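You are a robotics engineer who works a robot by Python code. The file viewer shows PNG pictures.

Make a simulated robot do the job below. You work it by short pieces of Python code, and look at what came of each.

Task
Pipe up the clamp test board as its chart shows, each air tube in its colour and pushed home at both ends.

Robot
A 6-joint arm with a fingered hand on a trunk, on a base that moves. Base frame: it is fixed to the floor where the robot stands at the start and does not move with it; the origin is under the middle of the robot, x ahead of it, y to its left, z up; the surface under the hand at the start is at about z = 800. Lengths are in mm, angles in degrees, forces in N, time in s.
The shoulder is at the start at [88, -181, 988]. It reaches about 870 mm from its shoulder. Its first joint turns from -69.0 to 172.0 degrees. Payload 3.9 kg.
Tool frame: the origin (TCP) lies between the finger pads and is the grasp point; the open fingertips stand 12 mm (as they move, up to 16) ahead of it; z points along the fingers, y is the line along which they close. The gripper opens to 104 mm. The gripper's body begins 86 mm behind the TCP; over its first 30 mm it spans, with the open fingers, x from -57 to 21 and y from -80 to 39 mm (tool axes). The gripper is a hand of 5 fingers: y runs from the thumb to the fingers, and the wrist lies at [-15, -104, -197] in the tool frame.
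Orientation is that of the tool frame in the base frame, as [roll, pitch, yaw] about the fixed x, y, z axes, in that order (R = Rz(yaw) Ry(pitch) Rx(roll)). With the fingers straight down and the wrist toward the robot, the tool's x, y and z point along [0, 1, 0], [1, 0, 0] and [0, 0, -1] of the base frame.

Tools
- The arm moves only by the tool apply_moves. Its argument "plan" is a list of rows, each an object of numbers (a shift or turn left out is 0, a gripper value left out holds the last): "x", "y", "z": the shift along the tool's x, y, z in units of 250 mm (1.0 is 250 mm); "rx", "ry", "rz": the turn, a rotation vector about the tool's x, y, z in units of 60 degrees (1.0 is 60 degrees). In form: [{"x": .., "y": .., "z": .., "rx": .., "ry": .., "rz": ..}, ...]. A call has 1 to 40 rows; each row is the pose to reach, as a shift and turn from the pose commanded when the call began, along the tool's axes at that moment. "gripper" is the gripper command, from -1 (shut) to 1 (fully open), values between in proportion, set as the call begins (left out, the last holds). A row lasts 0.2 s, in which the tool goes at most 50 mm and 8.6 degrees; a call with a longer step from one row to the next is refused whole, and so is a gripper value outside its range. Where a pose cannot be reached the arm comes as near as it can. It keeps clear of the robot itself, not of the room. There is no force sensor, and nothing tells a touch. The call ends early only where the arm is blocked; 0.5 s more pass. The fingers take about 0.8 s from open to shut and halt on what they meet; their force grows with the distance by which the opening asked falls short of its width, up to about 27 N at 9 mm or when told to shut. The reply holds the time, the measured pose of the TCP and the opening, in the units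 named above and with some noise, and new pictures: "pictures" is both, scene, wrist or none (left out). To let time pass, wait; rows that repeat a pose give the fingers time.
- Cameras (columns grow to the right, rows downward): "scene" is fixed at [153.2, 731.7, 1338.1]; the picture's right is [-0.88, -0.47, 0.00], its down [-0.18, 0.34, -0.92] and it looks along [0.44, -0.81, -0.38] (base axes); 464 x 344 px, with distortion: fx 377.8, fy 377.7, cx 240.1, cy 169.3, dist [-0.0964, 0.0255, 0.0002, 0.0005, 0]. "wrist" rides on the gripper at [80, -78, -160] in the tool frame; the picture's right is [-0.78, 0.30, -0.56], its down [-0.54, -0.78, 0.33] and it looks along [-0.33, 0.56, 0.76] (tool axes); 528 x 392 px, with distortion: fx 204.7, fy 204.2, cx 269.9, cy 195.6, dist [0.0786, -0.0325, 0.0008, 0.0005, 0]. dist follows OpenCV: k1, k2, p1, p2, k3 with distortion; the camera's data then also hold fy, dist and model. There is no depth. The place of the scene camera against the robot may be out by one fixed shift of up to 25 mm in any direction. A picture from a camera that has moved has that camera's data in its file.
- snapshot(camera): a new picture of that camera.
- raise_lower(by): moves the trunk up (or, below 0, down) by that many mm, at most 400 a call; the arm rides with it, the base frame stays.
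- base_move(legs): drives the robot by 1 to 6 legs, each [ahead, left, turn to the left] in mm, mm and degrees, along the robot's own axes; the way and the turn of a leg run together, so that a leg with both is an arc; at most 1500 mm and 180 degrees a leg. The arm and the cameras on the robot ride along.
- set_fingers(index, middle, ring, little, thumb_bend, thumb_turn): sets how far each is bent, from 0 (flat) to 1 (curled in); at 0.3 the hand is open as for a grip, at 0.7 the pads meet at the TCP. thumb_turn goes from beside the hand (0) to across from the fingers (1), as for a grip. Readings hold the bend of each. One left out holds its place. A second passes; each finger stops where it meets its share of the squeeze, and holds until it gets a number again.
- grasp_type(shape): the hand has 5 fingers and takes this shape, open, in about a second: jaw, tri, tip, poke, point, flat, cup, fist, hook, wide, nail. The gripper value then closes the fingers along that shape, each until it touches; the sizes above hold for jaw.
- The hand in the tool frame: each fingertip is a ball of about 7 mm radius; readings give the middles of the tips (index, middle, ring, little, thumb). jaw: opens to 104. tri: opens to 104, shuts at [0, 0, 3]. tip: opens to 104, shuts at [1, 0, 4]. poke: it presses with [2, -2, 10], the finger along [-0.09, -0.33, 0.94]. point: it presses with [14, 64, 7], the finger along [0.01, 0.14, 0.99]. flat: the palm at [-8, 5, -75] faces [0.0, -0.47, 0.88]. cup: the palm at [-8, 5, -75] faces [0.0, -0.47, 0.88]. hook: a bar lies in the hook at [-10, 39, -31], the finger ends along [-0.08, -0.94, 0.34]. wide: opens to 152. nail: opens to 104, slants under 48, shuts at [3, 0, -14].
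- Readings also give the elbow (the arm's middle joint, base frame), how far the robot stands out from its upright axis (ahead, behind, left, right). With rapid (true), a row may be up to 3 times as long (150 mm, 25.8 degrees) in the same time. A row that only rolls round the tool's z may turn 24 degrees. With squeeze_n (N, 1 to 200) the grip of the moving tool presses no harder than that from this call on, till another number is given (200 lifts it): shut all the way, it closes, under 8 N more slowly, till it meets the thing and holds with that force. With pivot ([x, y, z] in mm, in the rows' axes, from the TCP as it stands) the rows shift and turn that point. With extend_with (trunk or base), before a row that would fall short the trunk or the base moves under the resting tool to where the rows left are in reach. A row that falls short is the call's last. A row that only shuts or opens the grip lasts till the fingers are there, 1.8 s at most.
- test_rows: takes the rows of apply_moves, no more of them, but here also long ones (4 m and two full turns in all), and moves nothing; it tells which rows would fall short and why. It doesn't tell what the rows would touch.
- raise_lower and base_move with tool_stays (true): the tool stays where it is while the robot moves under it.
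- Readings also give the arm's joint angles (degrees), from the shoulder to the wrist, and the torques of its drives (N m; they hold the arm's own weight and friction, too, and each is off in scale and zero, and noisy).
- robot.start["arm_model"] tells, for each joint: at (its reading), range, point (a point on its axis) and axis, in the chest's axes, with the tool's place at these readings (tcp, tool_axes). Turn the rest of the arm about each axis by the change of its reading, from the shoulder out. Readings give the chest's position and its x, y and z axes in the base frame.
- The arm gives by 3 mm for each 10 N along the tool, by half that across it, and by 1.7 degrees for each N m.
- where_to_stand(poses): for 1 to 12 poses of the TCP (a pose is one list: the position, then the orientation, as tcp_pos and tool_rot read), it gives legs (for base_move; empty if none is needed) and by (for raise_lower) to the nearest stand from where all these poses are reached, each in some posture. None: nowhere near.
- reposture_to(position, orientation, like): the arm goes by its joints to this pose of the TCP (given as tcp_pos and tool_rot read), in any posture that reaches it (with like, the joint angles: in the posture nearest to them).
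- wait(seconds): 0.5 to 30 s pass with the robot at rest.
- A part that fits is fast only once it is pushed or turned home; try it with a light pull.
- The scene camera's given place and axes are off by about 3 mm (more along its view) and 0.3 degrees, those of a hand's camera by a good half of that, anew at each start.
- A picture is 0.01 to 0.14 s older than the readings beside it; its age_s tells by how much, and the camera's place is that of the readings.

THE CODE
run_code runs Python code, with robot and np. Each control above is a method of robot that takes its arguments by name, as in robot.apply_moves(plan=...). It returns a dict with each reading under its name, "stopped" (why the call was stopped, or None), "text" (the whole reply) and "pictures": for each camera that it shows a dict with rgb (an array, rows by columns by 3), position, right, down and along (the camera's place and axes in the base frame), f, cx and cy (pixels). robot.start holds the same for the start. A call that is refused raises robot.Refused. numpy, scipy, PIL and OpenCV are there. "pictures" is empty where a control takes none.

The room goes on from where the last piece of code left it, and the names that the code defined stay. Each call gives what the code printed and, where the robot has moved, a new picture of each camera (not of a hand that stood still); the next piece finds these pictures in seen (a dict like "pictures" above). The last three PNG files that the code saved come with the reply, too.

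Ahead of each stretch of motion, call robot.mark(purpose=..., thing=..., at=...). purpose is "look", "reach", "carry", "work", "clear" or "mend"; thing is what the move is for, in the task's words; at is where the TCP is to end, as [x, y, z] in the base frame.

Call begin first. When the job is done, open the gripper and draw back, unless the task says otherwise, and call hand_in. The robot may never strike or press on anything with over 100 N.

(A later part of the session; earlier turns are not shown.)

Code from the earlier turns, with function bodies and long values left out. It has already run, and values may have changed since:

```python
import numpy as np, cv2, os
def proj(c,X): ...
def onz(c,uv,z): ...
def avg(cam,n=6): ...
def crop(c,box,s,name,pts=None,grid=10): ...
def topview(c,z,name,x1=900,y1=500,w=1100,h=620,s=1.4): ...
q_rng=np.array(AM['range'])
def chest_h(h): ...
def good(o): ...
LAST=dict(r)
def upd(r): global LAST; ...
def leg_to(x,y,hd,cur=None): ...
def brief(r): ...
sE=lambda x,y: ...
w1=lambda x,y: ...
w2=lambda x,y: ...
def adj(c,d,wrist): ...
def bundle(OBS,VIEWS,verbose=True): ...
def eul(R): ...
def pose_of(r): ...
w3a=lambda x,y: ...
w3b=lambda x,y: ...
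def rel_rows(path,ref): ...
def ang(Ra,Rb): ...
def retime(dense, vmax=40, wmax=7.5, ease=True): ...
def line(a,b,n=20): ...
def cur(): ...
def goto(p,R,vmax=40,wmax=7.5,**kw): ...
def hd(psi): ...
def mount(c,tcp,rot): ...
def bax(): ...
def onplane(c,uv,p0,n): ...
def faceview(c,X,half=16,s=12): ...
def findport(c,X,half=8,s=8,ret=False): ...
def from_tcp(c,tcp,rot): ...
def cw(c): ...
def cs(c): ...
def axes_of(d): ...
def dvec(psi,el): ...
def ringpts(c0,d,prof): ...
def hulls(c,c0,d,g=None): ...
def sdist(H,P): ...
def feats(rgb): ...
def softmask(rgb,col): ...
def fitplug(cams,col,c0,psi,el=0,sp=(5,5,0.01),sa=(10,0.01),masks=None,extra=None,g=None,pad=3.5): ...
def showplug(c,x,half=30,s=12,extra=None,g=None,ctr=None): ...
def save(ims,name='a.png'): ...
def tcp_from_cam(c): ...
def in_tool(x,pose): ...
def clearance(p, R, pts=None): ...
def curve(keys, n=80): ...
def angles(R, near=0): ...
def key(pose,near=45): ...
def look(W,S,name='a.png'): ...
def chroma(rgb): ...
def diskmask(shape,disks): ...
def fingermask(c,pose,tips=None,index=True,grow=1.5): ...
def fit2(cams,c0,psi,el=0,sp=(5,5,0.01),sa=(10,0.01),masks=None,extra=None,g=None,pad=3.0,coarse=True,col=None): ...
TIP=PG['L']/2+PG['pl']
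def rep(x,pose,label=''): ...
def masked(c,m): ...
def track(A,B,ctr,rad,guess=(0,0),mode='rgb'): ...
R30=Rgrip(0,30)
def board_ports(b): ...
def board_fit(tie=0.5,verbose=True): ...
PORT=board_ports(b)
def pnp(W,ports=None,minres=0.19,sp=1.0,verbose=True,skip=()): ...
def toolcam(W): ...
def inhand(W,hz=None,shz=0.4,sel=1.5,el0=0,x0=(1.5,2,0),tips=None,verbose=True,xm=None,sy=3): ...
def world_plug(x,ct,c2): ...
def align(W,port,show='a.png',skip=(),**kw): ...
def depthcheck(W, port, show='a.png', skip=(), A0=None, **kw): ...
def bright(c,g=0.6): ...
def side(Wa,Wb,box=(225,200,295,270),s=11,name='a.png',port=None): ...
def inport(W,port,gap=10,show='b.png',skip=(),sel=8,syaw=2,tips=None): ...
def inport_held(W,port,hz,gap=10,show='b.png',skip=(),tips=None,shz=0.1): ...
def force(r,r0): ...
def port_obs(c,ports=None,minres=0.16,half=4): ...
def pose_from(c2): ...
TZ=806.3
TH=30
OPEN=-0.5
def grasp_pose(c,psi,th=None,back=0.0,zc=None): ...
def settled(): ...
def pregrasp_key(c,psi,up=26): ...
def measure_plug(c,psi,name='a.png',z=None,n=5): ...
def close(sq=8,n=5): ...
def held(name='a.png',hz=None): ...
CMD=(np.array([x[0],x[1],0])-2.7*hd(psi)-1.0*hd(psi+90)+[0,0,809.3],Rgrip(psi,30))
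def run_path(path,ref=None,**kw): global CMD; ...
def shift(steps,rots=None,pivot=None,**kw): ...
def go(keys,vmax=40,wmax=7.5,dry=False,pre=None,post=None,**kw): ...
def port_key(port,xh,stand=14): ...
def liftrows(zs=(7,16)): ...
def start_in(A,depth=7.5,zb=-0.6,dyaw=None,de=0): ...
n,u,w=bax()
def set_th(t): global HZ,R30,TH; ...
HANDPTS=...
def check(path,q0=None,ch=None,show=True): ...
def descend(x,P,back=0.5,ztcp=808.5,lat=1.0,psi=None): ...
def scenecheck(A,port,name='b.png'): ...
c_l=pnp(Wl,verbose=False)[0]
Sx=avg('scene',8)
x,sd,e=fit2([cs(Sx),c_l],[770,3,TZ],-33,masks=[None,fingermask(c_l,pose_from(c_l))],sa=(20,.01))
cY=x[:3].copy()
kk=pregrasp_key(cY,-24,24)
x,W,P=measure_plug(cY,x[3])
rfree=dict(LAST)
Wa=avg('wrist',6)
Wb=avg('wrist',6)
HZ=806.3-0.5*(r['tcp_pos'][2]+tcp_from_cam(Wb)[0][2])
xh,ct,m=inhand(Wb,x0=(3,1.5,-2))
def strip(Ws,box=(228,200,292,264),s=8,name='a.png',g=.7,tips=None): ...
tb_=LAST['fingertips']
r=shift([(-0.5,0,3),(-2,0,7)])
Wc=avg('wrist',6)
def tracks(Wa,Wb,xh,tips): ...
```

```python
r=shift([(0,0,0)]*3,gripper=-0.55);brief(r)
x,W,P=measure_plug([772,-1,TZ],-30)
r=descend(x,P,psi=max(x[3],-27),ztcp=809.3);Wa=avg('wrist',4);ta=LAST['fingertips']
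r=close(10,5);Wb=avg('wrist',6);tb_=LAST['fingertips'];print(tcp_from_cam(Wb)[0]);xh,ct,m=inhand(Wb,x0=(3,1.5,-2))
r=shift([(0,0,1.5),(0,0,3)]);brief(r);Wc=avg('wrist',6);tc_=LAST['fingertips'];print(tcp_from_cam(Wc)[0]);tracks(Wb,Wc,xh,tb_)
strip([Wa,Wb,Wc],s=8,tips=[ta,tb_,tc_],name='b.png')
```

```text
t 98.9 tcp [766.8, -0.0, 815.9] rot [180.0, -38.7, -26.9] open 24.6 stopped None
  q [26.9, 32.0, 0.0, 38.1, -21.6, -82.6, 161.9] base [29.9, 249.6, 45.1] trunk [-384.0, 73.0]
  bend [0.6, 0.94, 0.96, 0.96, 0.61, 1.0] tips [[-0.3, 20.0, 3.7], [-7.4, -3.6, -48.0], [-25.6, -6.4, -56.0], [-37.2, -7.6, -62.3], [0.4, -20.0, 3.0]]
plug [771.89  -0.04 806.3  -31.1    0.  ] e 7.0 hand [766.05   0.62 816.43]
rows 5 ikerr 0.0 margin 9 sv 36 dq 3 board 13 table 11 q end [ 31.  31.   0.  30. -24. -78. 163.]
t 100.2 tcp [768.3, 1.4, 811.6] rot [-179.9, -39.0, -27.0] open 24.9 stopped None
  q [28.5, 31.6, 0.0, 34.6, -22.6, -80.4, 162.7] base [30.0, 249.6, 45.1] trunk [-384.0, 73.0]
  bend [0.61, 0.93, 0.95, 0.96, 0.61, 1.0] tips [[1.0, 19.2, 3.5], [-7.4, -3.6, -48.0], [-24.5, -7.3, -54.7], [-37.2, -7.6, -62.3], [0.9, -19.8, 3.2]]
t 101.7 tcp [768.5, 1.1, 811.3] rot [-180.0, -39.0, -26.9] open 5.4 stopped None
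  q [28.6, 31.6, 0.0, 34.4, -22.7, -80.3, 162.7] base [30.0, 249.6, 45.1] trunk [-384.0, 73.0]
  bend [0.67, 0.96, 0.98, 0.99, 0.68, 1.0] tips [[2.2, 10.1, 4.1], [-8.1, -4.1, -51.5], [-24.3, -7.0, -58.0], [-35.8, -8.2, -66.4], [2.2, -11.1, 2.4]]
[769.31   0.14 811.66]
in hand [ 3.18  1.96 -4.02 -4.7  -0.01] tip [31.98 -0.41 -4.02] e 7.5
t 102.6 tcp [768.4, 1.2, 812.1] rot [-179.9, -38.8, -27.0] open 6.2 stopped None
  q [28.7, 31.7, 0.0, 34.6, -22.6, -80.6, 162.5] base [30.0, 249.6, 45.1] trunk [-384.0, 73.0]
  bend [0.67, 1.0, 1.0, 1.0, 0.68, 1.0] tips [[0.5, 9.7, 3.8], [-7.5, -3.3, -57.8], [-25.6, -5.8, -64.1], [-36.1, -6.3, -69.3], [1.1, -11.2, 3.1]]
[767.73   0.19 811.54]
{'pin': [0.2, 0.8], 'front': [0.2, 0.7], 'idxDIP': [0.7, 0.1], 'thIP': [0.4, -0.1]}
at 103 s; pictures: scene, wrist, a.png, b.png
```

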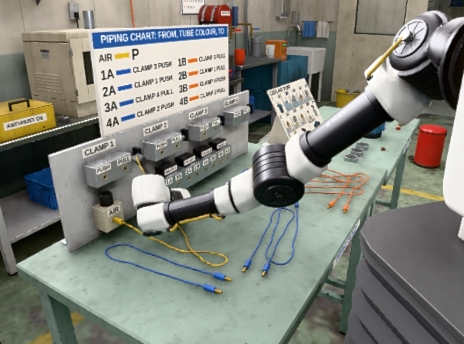

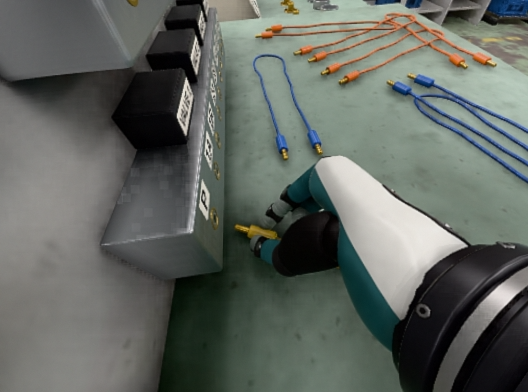

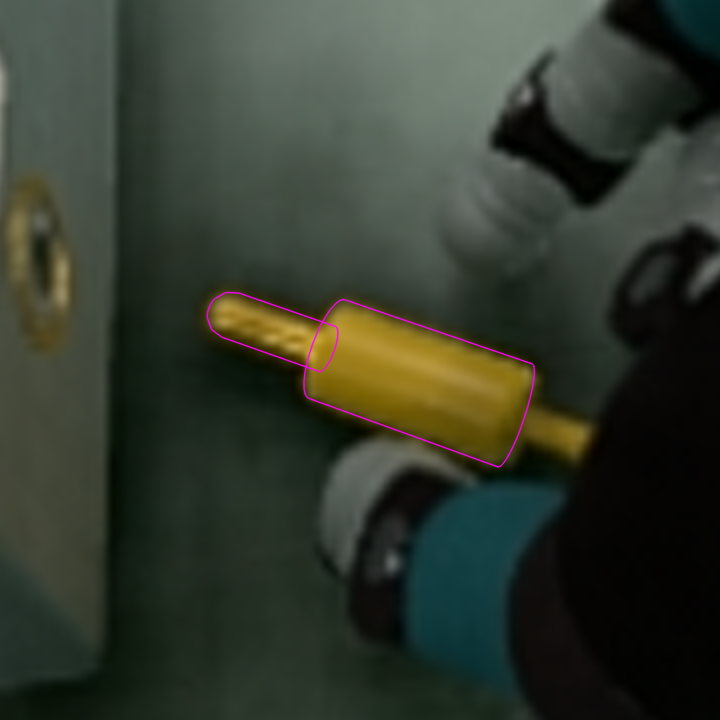

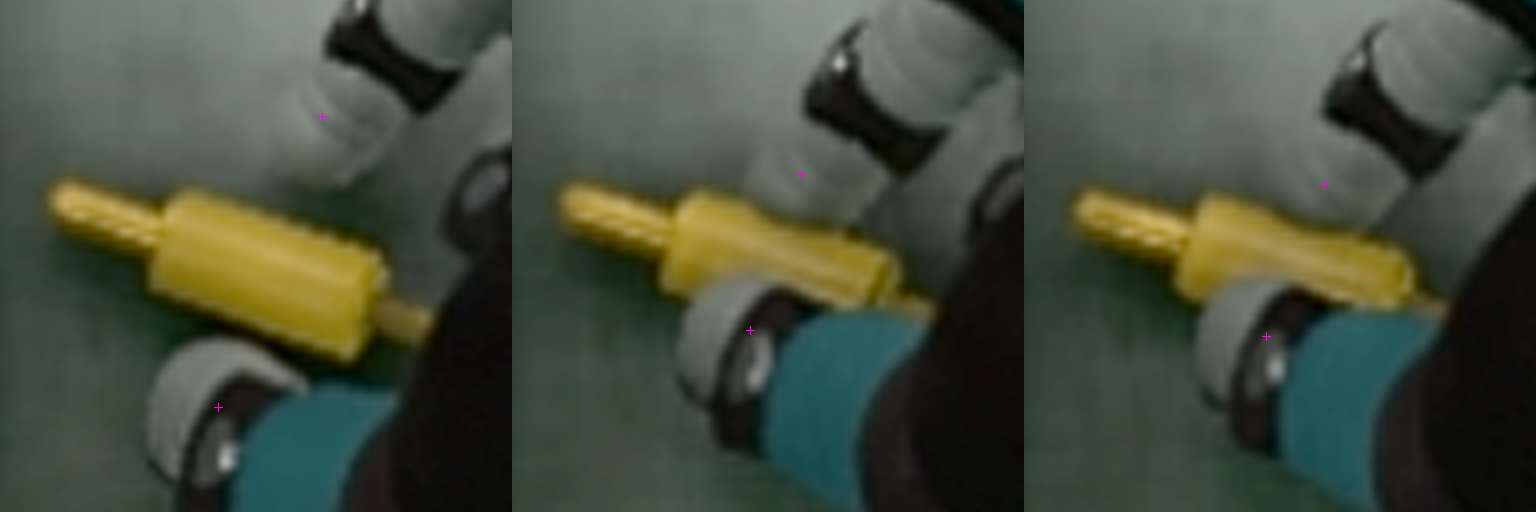

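```python
r=shift([(0,0,1.5),(0,0,3)]);brief(r);Wd=avg('wrist',6);td_=LAST['fingertips'];print(tcp_from_cam(Wd)[0]);tracks(Wc,Wd,xh,tb_)
r=shift([(-1,0,2),(-2,0,4)]);brief(r);We=avg('wrist',6);te_=LAST['fingertips'];print(tcp_from_cam(We)[0]);tracks(Wd,We,xh,tb_)
strip([Wc,Wd,We],s=8,tips=[tc_,td_,te_],name='b.png')
```

```text
t 103.5 tcp [767.8, 2.0, 813.3] rot [-179.9, -38.7, -27.0] open 4.8 stopped None
  q [28.0, 31.8, 0.0, 36.1, -22.2, -81.5, 162.2] base [29.9, 249.6, 45.1] trunk [-384.0, 73.0]
  bend [0.66, 1.0, 1.0, 1.0, 0.68, 1.0] tips [[0.5, 9.7, 3.8], [-7.5, -3.3, -57.8], [-25.1, -4.8, -64.9], [-37.7, -5.6, -70.1], [1.1, -11.2, 3.1]]
[767.53   0.15 813.47]
{'pin': [0.0, 0.2], 'front': [0.2, 0.2], 'idxDIP': [-0.1, -0.0], 'thIP': [0.0, -0.0]}
t 104.3 tcp [767.1, 2.2, 819.4] rot [-179.9, -38.7, -27.0] open 4.5 stopped None
  q [26.6, 32.1, 0.0, 39.0, -21.4, -83.2, 161.7] base [29.9, 249.6, 45.1] trunk [-384.0, 73.0]
  bend [0.66, 1.0, 1.0, 1.0, 0.68, 1.0] tips [[1.1, 10.8, 5.1], [-7.5, -2.8, -57.2], [-25.3, -5.7, -64.4], [-37.7, -5.6, -70.1], [1.1, -11.2, 3.1]]
[765.98   0.66 817.96]
{'pin': [0.1, 0.0], 'front': [-0.2, -0.1], 'idxDIP': [0.0, 0.1], 'thIP': [0.0, 0.0]}
at 104 s; pictures: scene, wrist, b.png
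```

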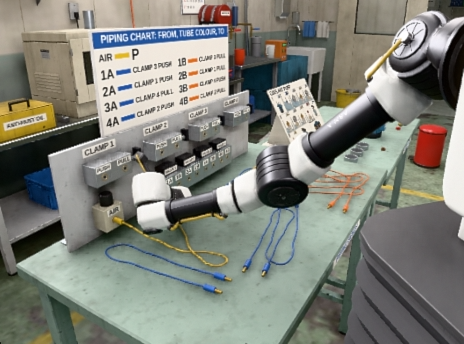

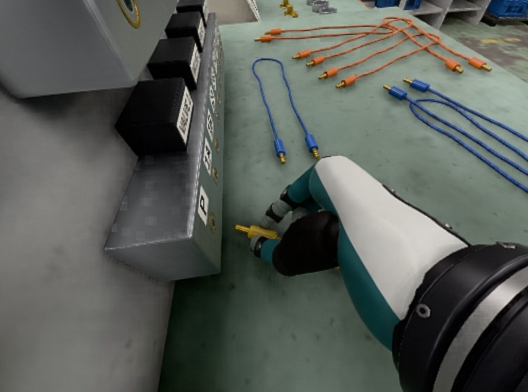

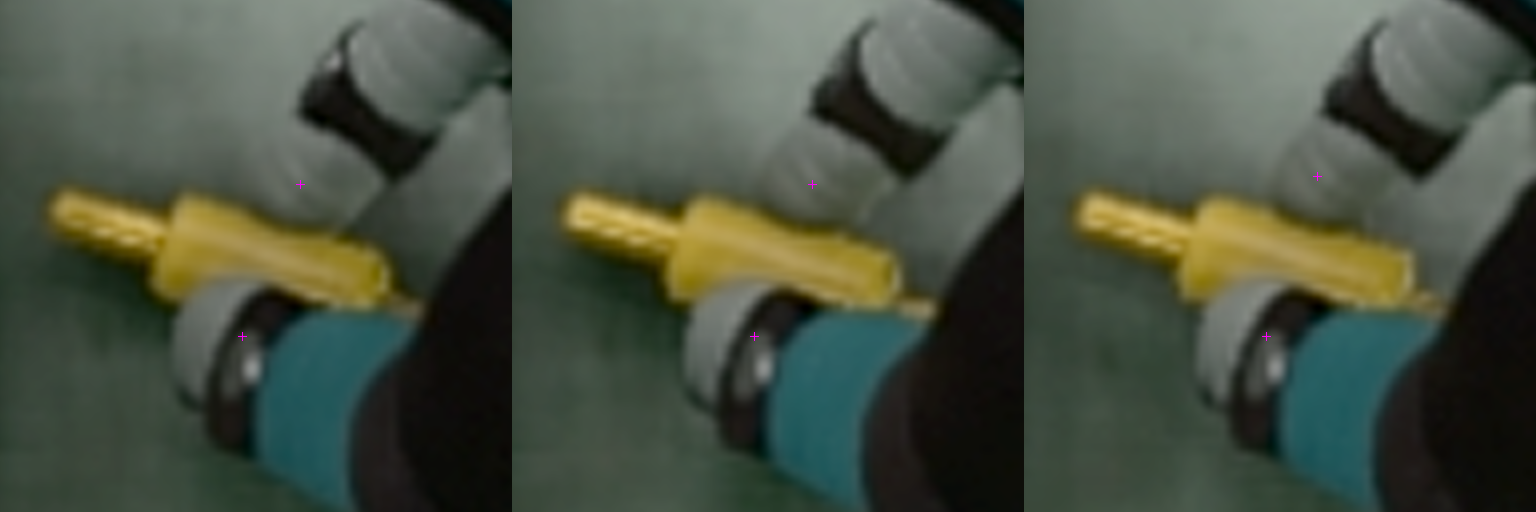

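```python
HZ=-6.5
xh,ct,m=inhand(We,x0=(3,2,-3))
kk=port_key('P',xh,10);p0=CMD[0]
robot.mark(purpose='carry',thing='yellow air tube, second end, to P',at=kk[0].tolist())
r=go([(p0-18*n+[0,0,25],-20,TH,0),(kk[0]-10*n,kk[1],TH,0),kk],vmax=14,wmax=5)
W=avg('wrist',8);tracks(We,W,xh,te_);A=align(W,'P',x0=(xh[0],xh[1],xh[3]));inhand(W,sel=100,x0=(xh[0],xh[1],xh[3]))
scenecheck(A,'P')
```

```text
in hand [ 3.14  0.91 -6.5  -2.1   0.05] tip [32.02 -0.15 -6.48] e 7.5
rows 7 ikerr 0.0 margin 12 sv 54 dq 11 board 23 table 27 q end [  0.  43.   0.  75.  -8. -79. 150.]
t 106.1 tcp [761.0, 3.6, 861.3] rot [-179.7, -38.7, -0.6] open 4.5 stopped None
  q [-0.9, 43.9, 0.0, 76.4, -7.5, -79.8, 149.9] base [29.9, 249.6, 45.1] trunk [-384.0, 73.0]
  bend [0.66, 1.0, 1.0, 1.0, 0.68, 1.0] tips [[1.1, 10.8, 5.1], [-7.5, -2.8, -57.2], [-25.3, -5.7, -64.4], [-37.7, -5.6, -70.1], [1.1, -11.2, 3.1]]
{'pin': [-0.3, -0.3], 'front': [0.1, 0.2], 'idxDIP': [0.3, 0.5], 'thIP': [0.0, -0.1]}
pnp [ 0.23 -0.66  0.22 -0.   -0.1   0.01] {'P': [0.0, -0.2], '1A': [0.1, -0.1], '1B': [0.1, 0.2], '2A': [-0.0, 0.1], 'C2PUSH': [-0.1, 0.0], 'C2PULL': [-0.0, -0.0]}
in hand [ 3.56  1.5  -6.51 -4.44  0.09] tip [32.38 -0.74 -6.47] e 9.6
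tip - port (in, left, up) [-11.01  -1.32  -0.98] yaw -2.3 el -0.3
in hand [ 3.44  1.58 -6.51 -3.78  2.25] tip [32.25 -0.33 -5.38] e 9.8
at 106 s; pictures: scene, wrist, a.png, b.png
```

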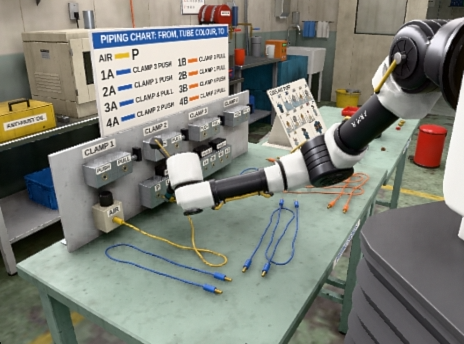

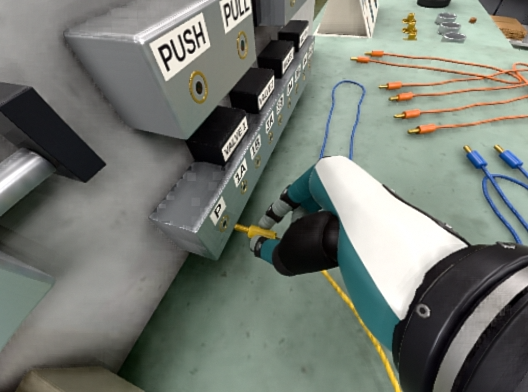

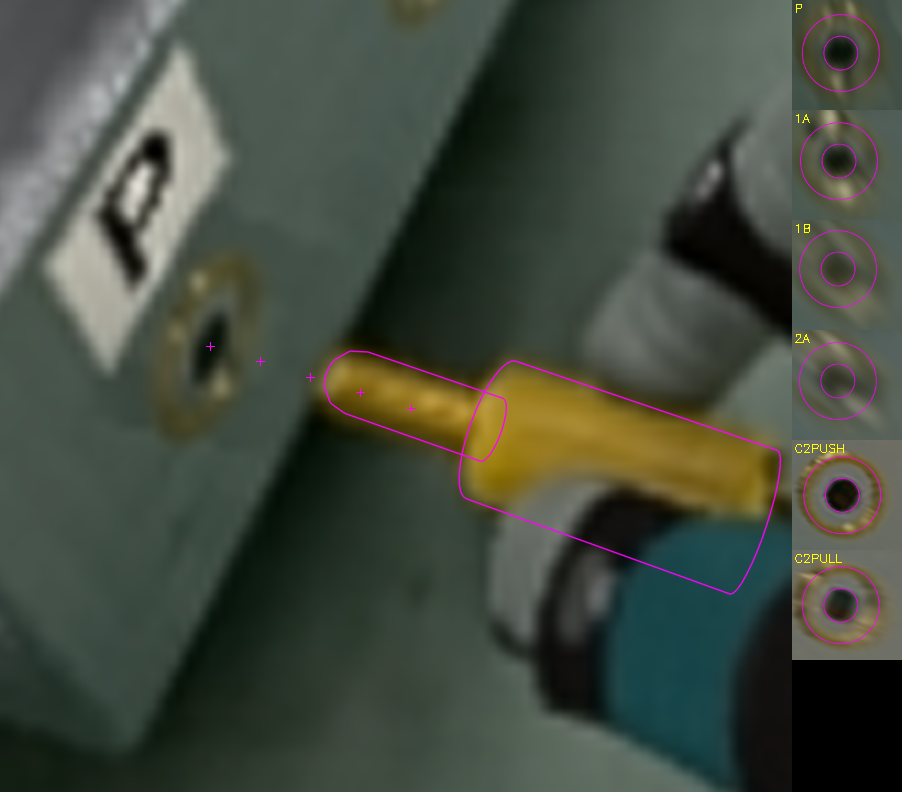

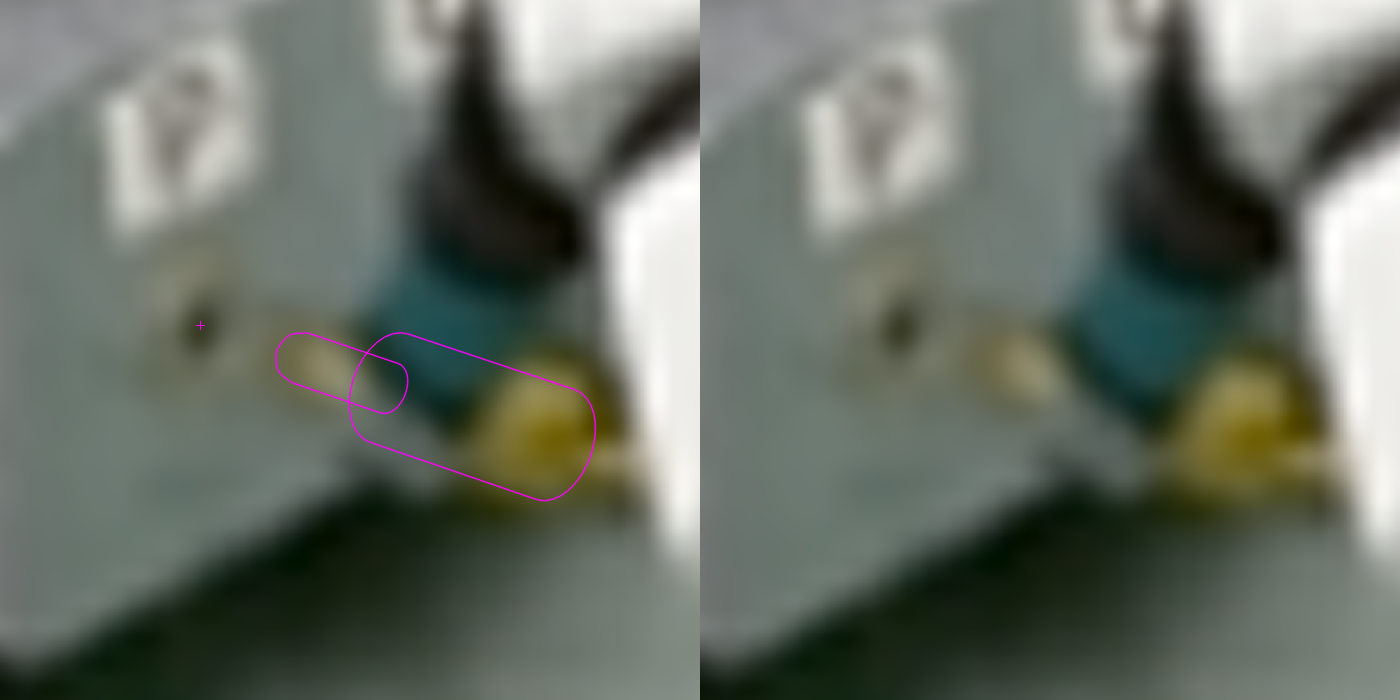

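```python
W_free=W;x_free=A['x'];t_free=LAST['fingertips'];rfree=dict(LAST)
def tipstate(W,port,Wf,xf,tf,show='a.png'):
    # where the plug would be if undeflected, and how it has moved in the hand
    c2,ims=pnp(W,skip=(port,),verbose=False);X,d=world_plug(xf,toolcam(W),c2);n,u,w=bax();T_=X+TIP*d-PORT[port]
    print('undeflected tip (in,left,up)',np.array([T_@n,T_@u,T_@w]),'yaw %.1f'%np.degrees(np.arctan2(d@u,d@n)))
    ct=toolcam(Wf);dd=dvec(xf[3],xf[4]);o={}
    for nm,X_,rad,md in [('front',xf[:3]+12*dd,6,'c'),('rear',xf[:3]-11*dd+[0,-3,3],5,'c'),('idxDIP',R30@(np.array(tf[0])+[2,8,-14]),7,'rgb'),('thIP',R30@(np.array(tf[4])+[3,-9,-16]),8,'rgb')]:
        o[nm]=track(Wf,W,proj(ct,X_)[0],rad,(0,0),md)[0].round(1).tolist()
    print(o)
    if show:
        pts=proj(c2,[PORT[port]-t*n for t in (0,5,10,15,20)]);ctr=proj(ct,xf[:3]+14*dd)[0]
        save([showplug(bright(toolcam(W),.7),xf,32,11,pts,ctr=ctr),crop(bright(W,.7),(ctr[0]-32,ctr[1]-32,ctr[0]+32,ctr[1]+32),11,None,None,0)],show)
    return np.array([T_@n,T_@u,T_@w])
x_=A['x'];pv=R30.T@(x_[:3]+TIP*dvec(x_[3],x_[4]))
robot.mark(purpose='work',thing='yellow air tube, second end, into P',at=(CMD[0]+20*n).tolist())
r=shift([(4,0.9,0.7),(8,1.3,1.0),(10.5,1.3,1.0),(12,1.3,1.0)],[(1.5,0),(2.3,0),(2.3,0),(2.3,0)],pv);brief(r);print(force(r,rfree))
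W=avg('wrist',6);o=tipstate(W,'P',W_free,x_free,t_free)
```

```text
t 107.4 tcp [774.0, 3.0, 861.4] rot [-179.8, -38.7, 1.8] open 6.0 stopped None
  q [0.3, 44.4, 0.0, 74.1, -7.1, -76.5, 147.7] base [29.9, 249.6, 45.1] trunk [-384.0, 73.0]
  bend [0.67, 0.99, 1.0, 1.0, 0.68, 1.0] tips [[0.5, 9.9, 4.1], [-7.9, -2.7, -56.0], [-25.3, -5.7, -64.4], [-36.5, -7.5, -69.4], [0.5, -11.7, 3.3]]
[-0.35 -0.02  0.65]
undeflected tip (in,left,up) [ 1.54 -0.28 -0.14] yaw 0.1
{'front': [-0.2, 0.1], 'rear': [-0.3, 0.7], 'idxDIP': [0.3, 0.0], 'thIP': [-0.2, 0.3]}
at 107 s; pictures: scene, wrist, a.png
```

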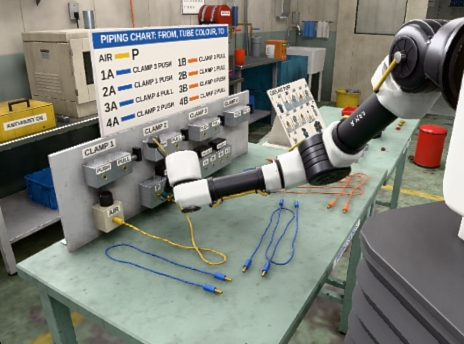

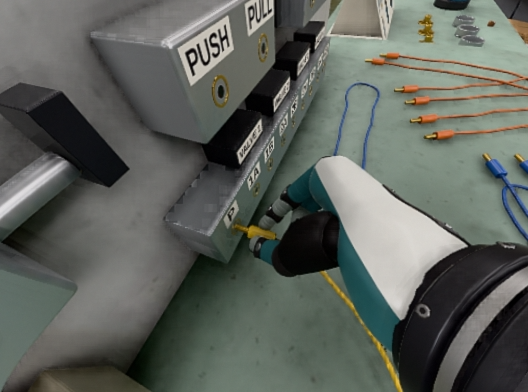

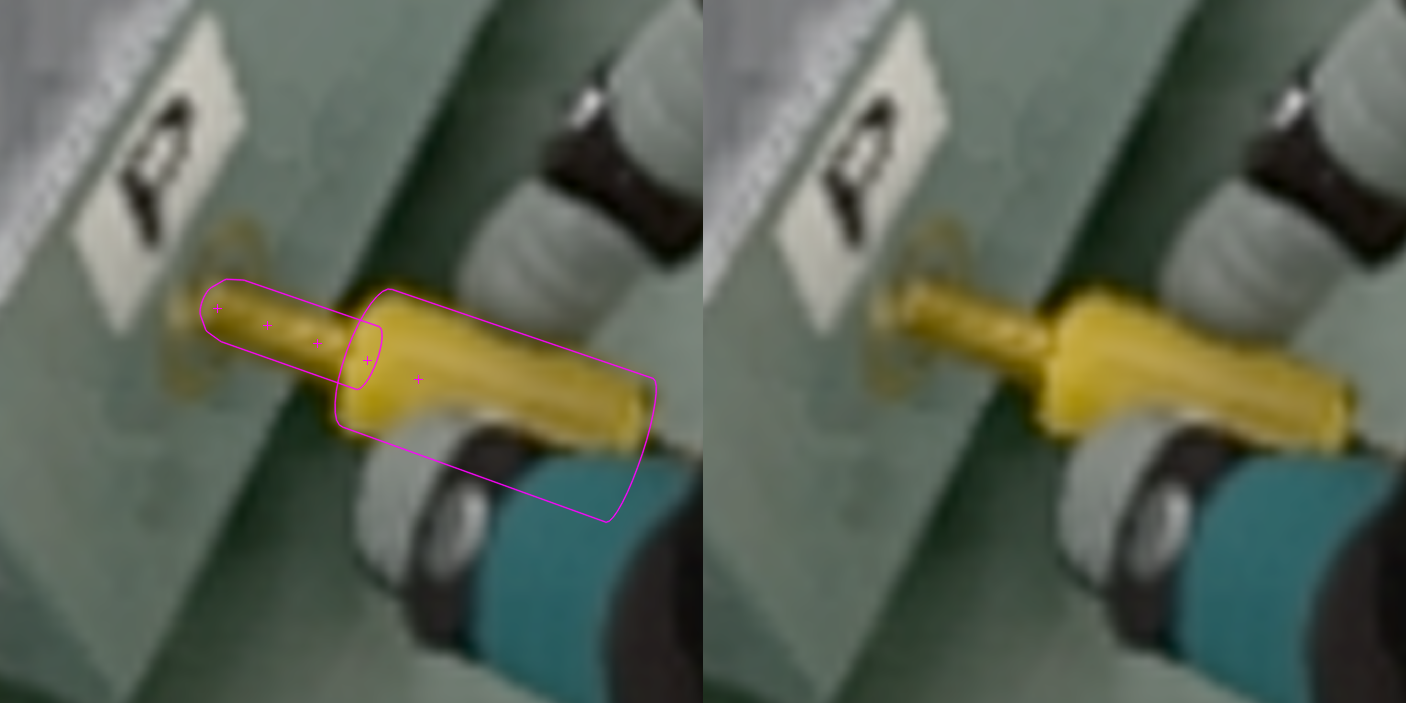

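```python
r=shift([(1,0.2,0),(2,0.2,0)]);brief(r);print(force(r,rfree))
W=avg('wrist',6);o=tipstate(W,'P',W_free,x_free,t_free)
```

```text
t 108.8 tcp [777.3, 5.0, 862.0] rot [-179.8, -38.7, 1.8] open 7.2 stopped None
  q [1.3, 44.1, 0.0, 73.1, -7.5, -76.1, 147.1] base [29.9, 249.6, 45.1] trunk [-384.0, 73.0]
  bend [0.71, 0.99, 1.0, 1.0, 0.67, 1.0] tips [[2.0, 5.4, 2.3], [-7.9, -2.7, -56.0], [-25.3, -5.7, -64.4], [-36.3, -6.8, -68.6], [1.6, -7.0, 2.4]]
[-0.97  0.75  0.73]
undeflected tip (in,left,up) [ 5.    0.26 -0.15] yaw 0.1
{'front': [-0.9, -0.2], 'rear': [-1.3, -2.1], 'idxDIP': [-0.6, 2.2], 'thIP': [1.5, -3.1]}
at 109 s; pictures: scene, wrist, a.png
```

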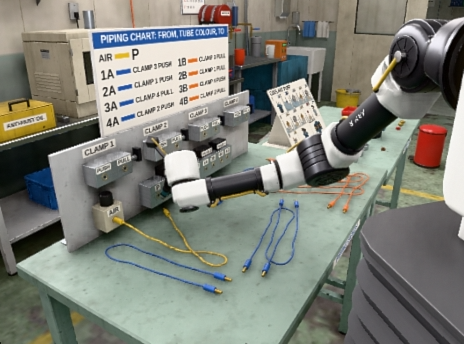

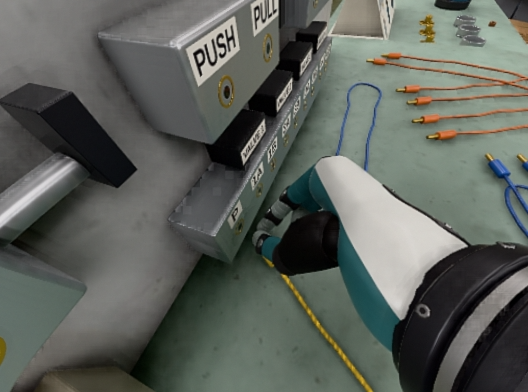

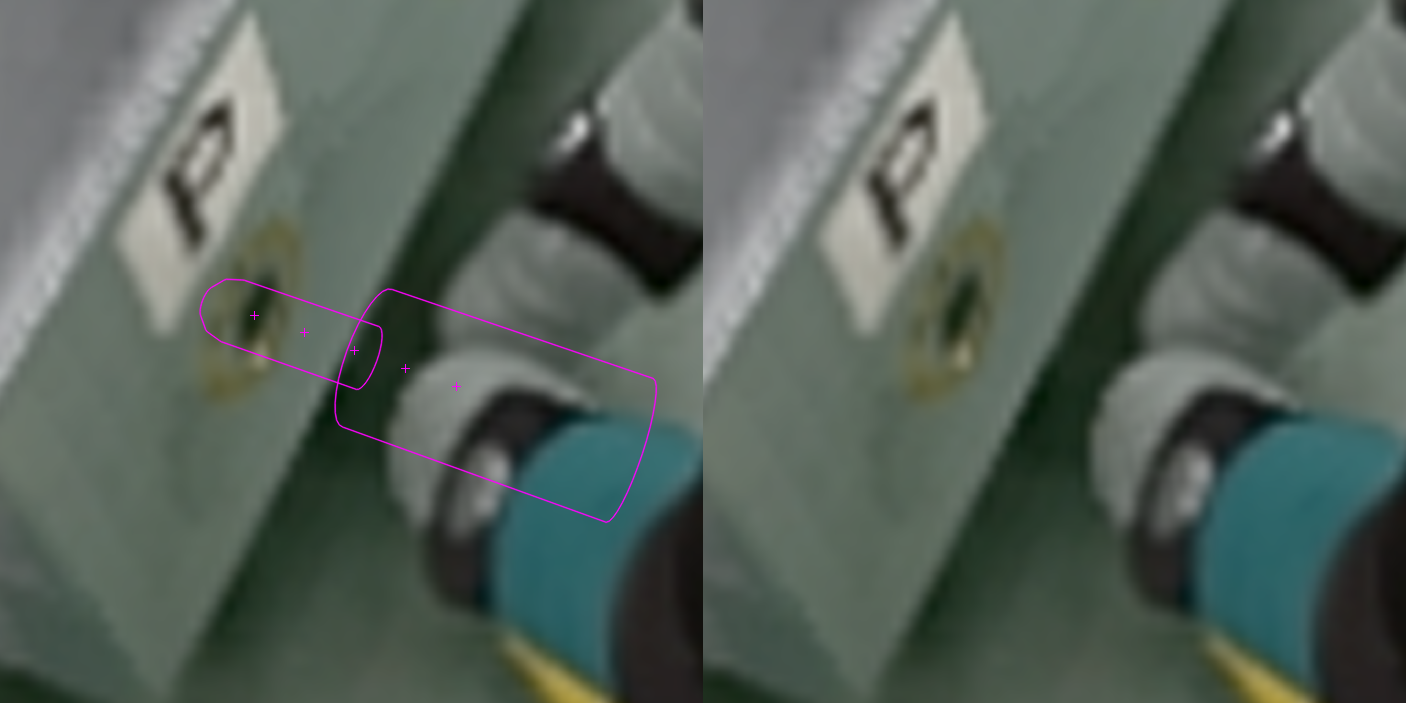

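```python
Sx=avg('scene',8);c_l=pnp(W,verbose=False)[0]
c0=onz(cs(Sx),[(168.5,214)],TZ)[0];print(c0)
x,sd,e=fit2([cs(Sx),c_l],c0,-33,masks=[None,fingermask(c_l,pose_from(c_l))],sa=(20,.01));print(x,sd,e)
save([showplug(cs(Sx),x,22,16),showplug(c_l,x,40,9)])
for ps in (-22,-26,-30):print(ps,clearance(*grasp_pose(x,ps)))
topview(cs(Sx),802.4,'b.png');
```

```text
[767.01   9.11 806.3 ]
[773.9    7.53 806.3  -34.36   0.  ] [1.17 0.91 0.01 1.47 0.01] 6.505880274499953
-22 (np.float64(15.9467969851102), np.float64(13.143511883947212))
-26 (np.float64(12.665973901337907), np.float64(13.143511883947212))
-30 (np.float64(6.51229945868111), np.float64(13.143511883947212))
at 109 s; pictures: a.png, b.png
```

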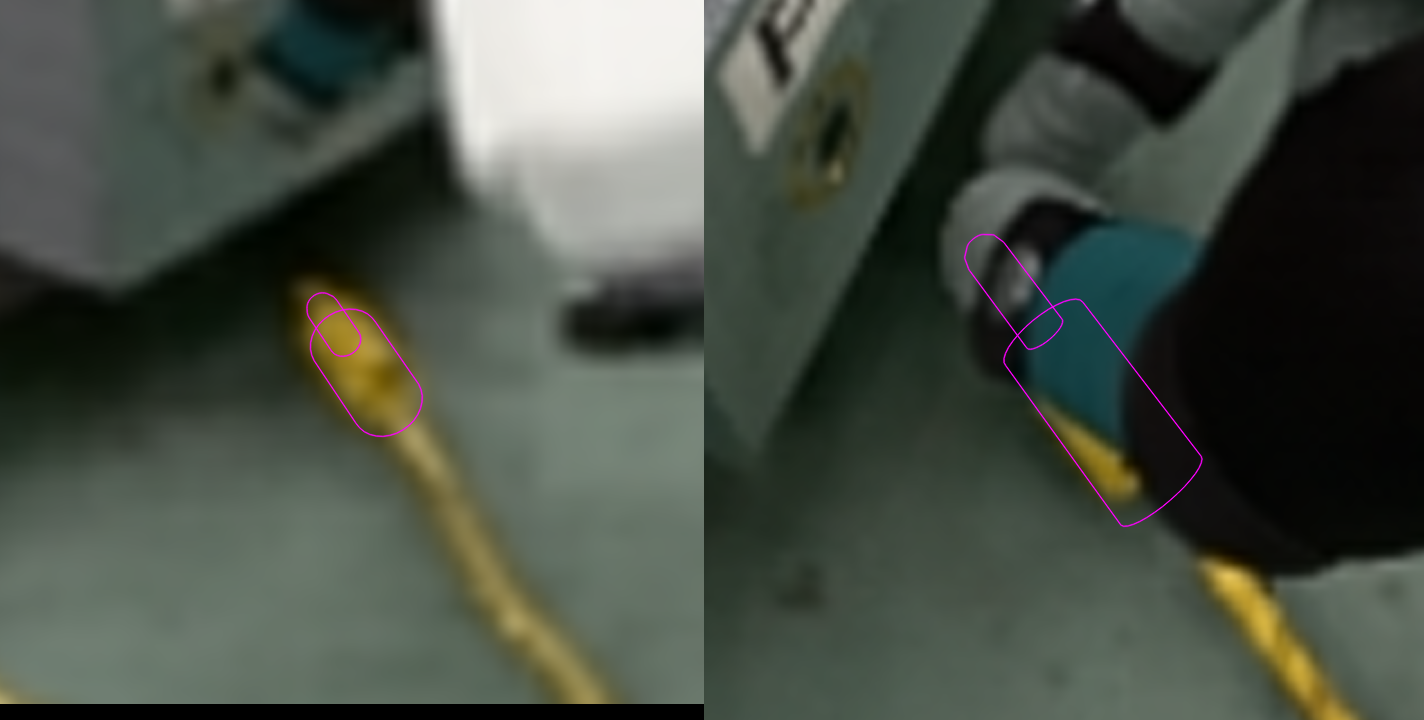

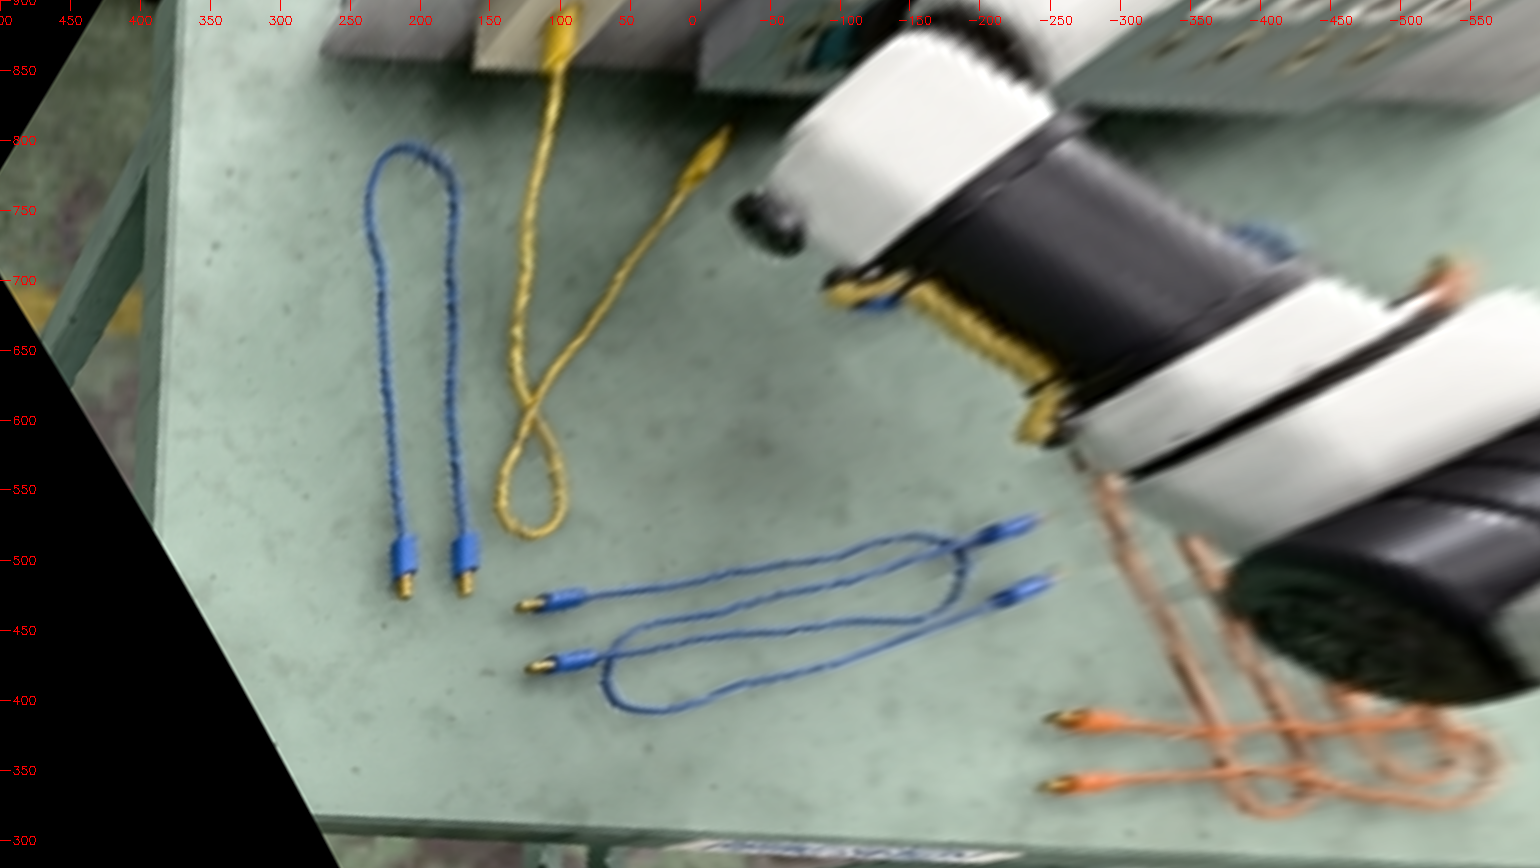

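```python
import time
S=avg('scene',8);W=avg('wrist',6)
crop(S,(0,0,464,344),3,'a.png',None,50)
crop(W,(0,0,528,392),2.5,'b.png',None,50)
topview(cs(S),803,'c.png');
```

```text
at 109 s; pictures: a.png, b.png, c.png
```

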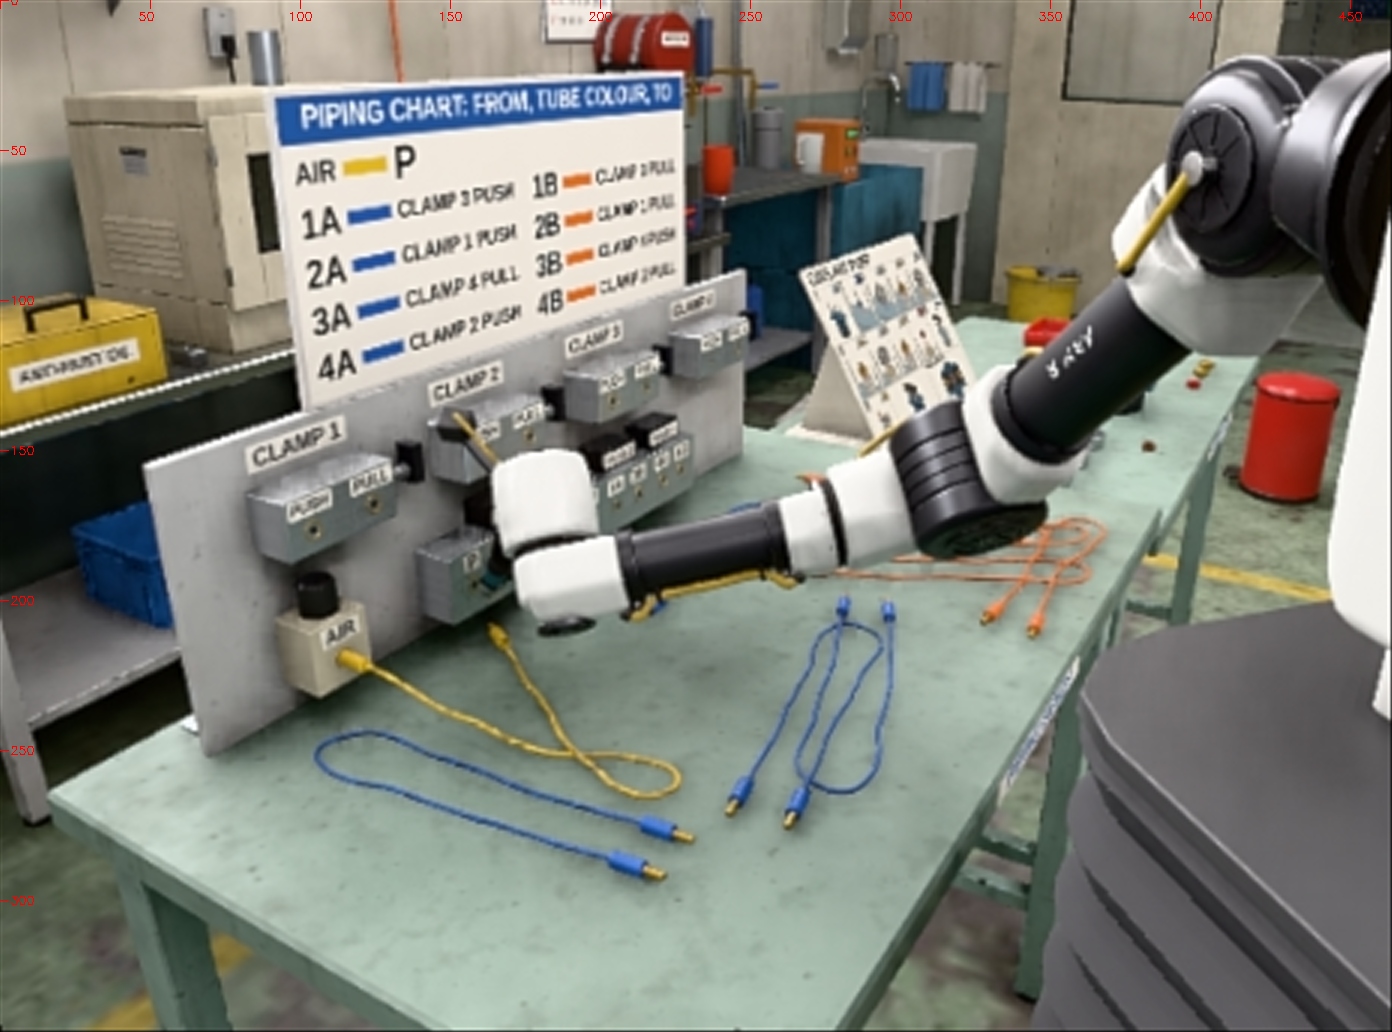

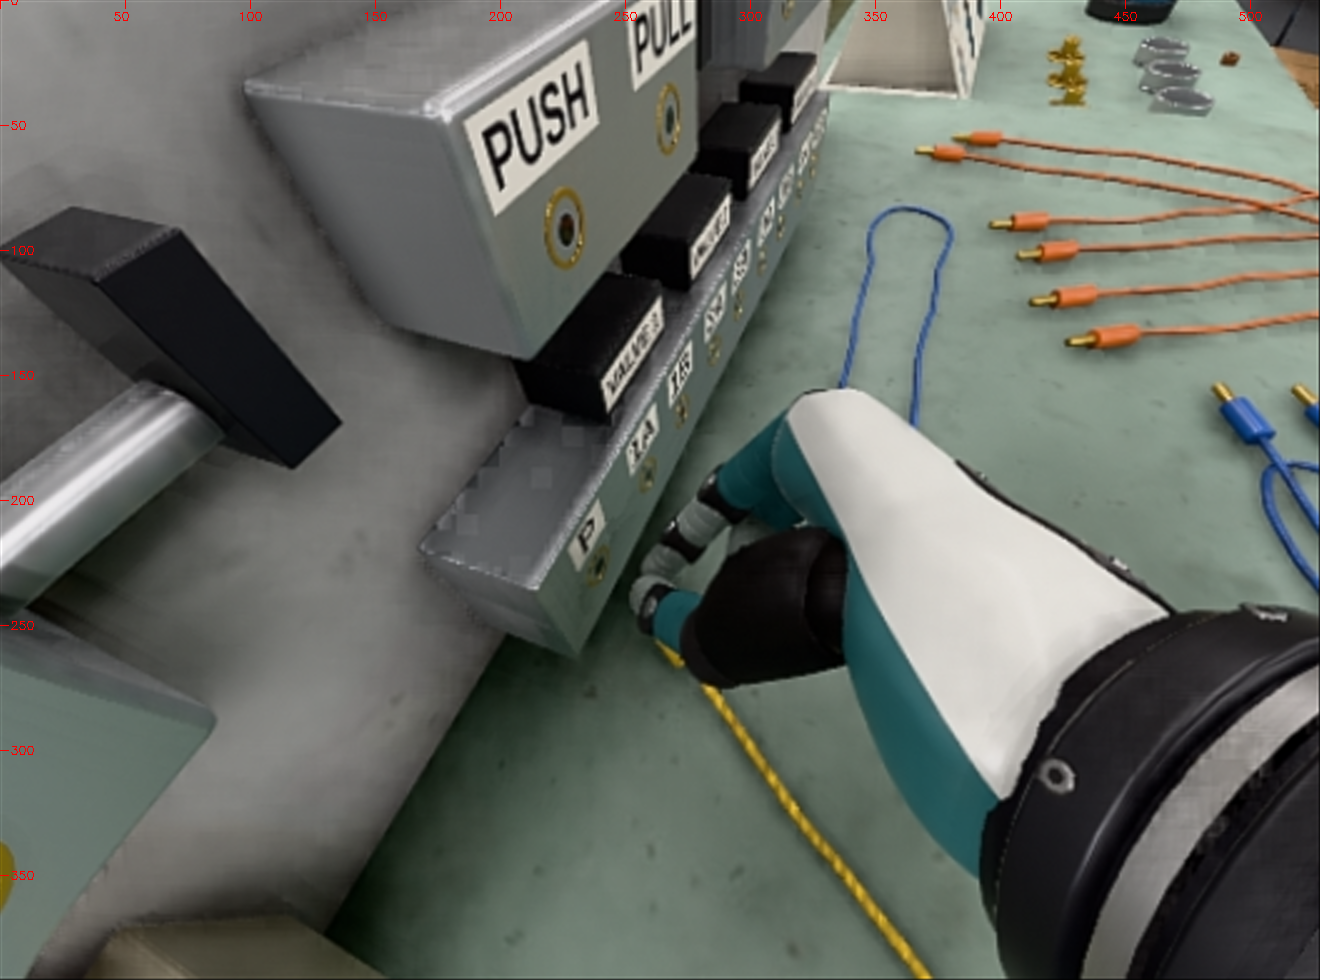

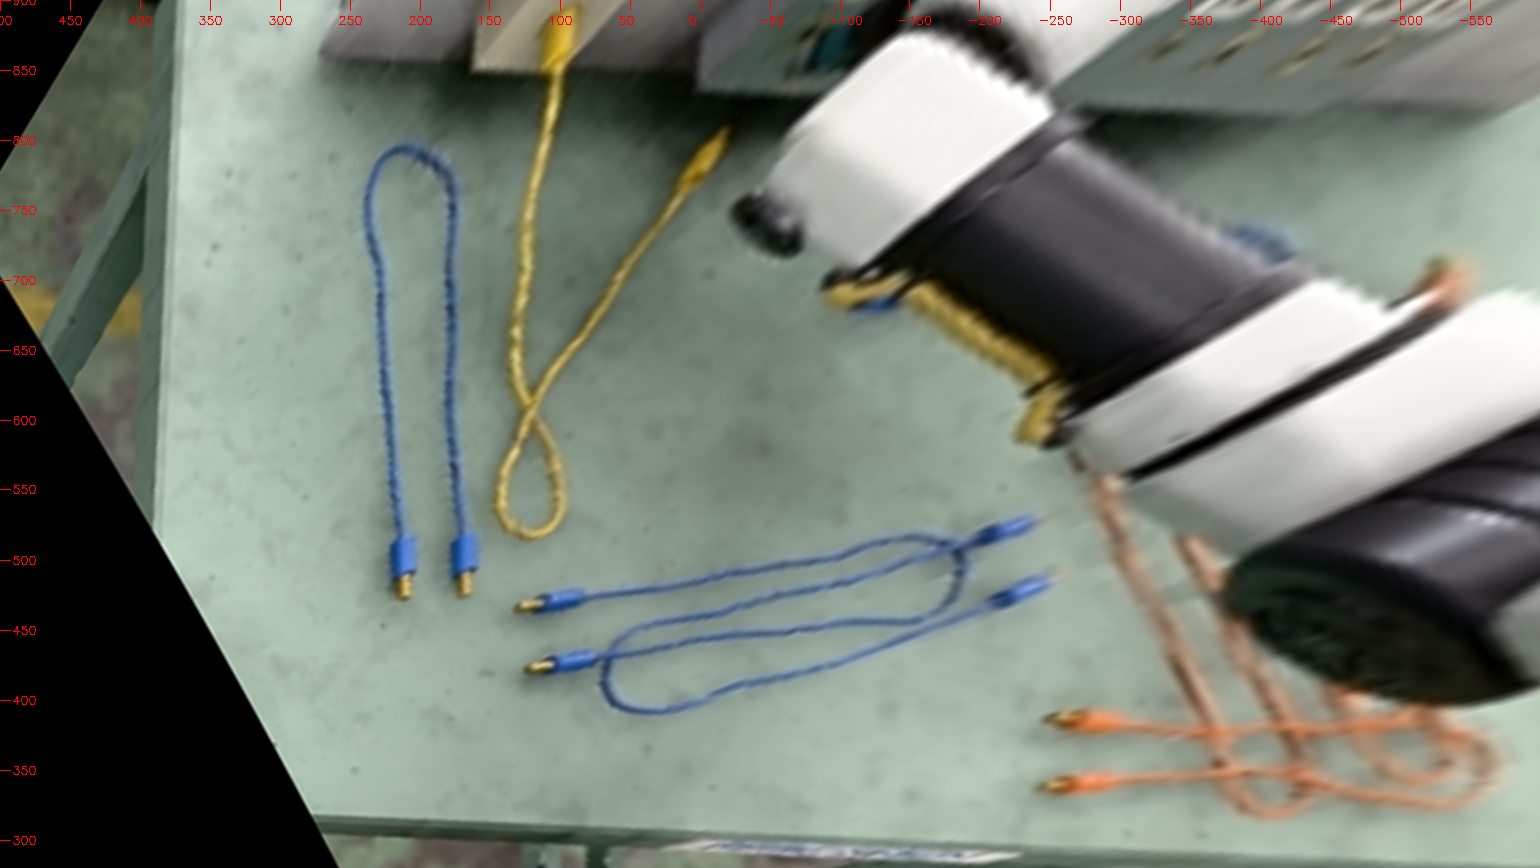

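```python
np.set_printoptions(precision=1,suppress=True)
print(q_rng, HANDPTS)
xs,sd,e=fit2([cs(S)],[774,7.5,TZ],-34);print(xs,sd,e)
save([showplug(cs(S),xs,20,14),crop(bright(W,.7),(235,205,295,285),7,None,None,0)],'a.png')
for psi in (-24,-27,-30,-34):
    print(psi);go([pregrasp_key(xs,psi,22)],dry=True,post=[grasp_pose(xs,psi)]) if False else check(retime(curve([key(CMD,0),pregrasp_key(xs,psi,22)]))+[grasp_pose(xs,psi)])
for th in (39,25):
    check(retime(curve([key(CMD,0),(np.array([735,-165,816.]),0,th,0)])))
```

```text
[[ -66.  170.]
 [ -23.  147.]
 [   0.    0.]
 [   2.  144.]
 [-164.  164.]
 [-115.  115.]
 [-172.  172.]] [[   0.    20.     4.     8. ]
 [   0.   -20.     3.     8. ]
 [   3.    33.   -13.     9. ]
 [   8.    42.   -38.    11. ]
 [  12.    20.   -85.    13. ]
 [  -9.    28.   -33.     9.5]
 [ -27.    25.   -36.     9.5]
 [ -41.    17.   -47.     9.5]
 [ -45.    10.   -90.    14. ]
 [   5.   -36.   -20.    10. ]
 [   8.   -50.   -60.    15. ]
 [   8.   -45.  -105.    18. ]
 [ -15.   -50.  -130.    42. ]
 [  80.   -78.  -160.    24. ]
 [ -15.  -104.  -197.    55. ]]
[775.6   6.4 806.3 -34.3   0. ] [1.2 0.9 0.  1.5 0. ] 5.368637752818537
-24
rows 6 ikerr 0.0 margin 11 sv 42 dq 11 board 13 table 13 q end [ 29.  31.   0.  35. -24. -78. 161.]
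-27
rows 7 ikerr 0.0 margin 9 sv 33 dq 12 board 9 table 13 q end [ 33.  31.   0.  28. -25. -78. 163.]
-30
rows 7 ikerr 0.0 margin 6 sv 21 dq 16 board 5 table 13 q end [ 38.  30.   0.  20. -27. -76. 166.]
-34
rows 8 ikerr 10.2 margin 1 sv 1 dq 22 board -1 table 13 q end [ 47.  29.   0.   4. -31. -72. 171.]
rows 6 ikerr 0.0 margin 8 sv 62 dq 6 board 19 table 17 q end [-24.  57.   0.  66.   4. -54. 164.]
rows 6 ikerr 0.0 margin 24 sv 51 dq 6 board 19 table 20 q end [-16.  58.   0.  63.  19. -62. 142.]
at 109 s; pictures: a.png
```

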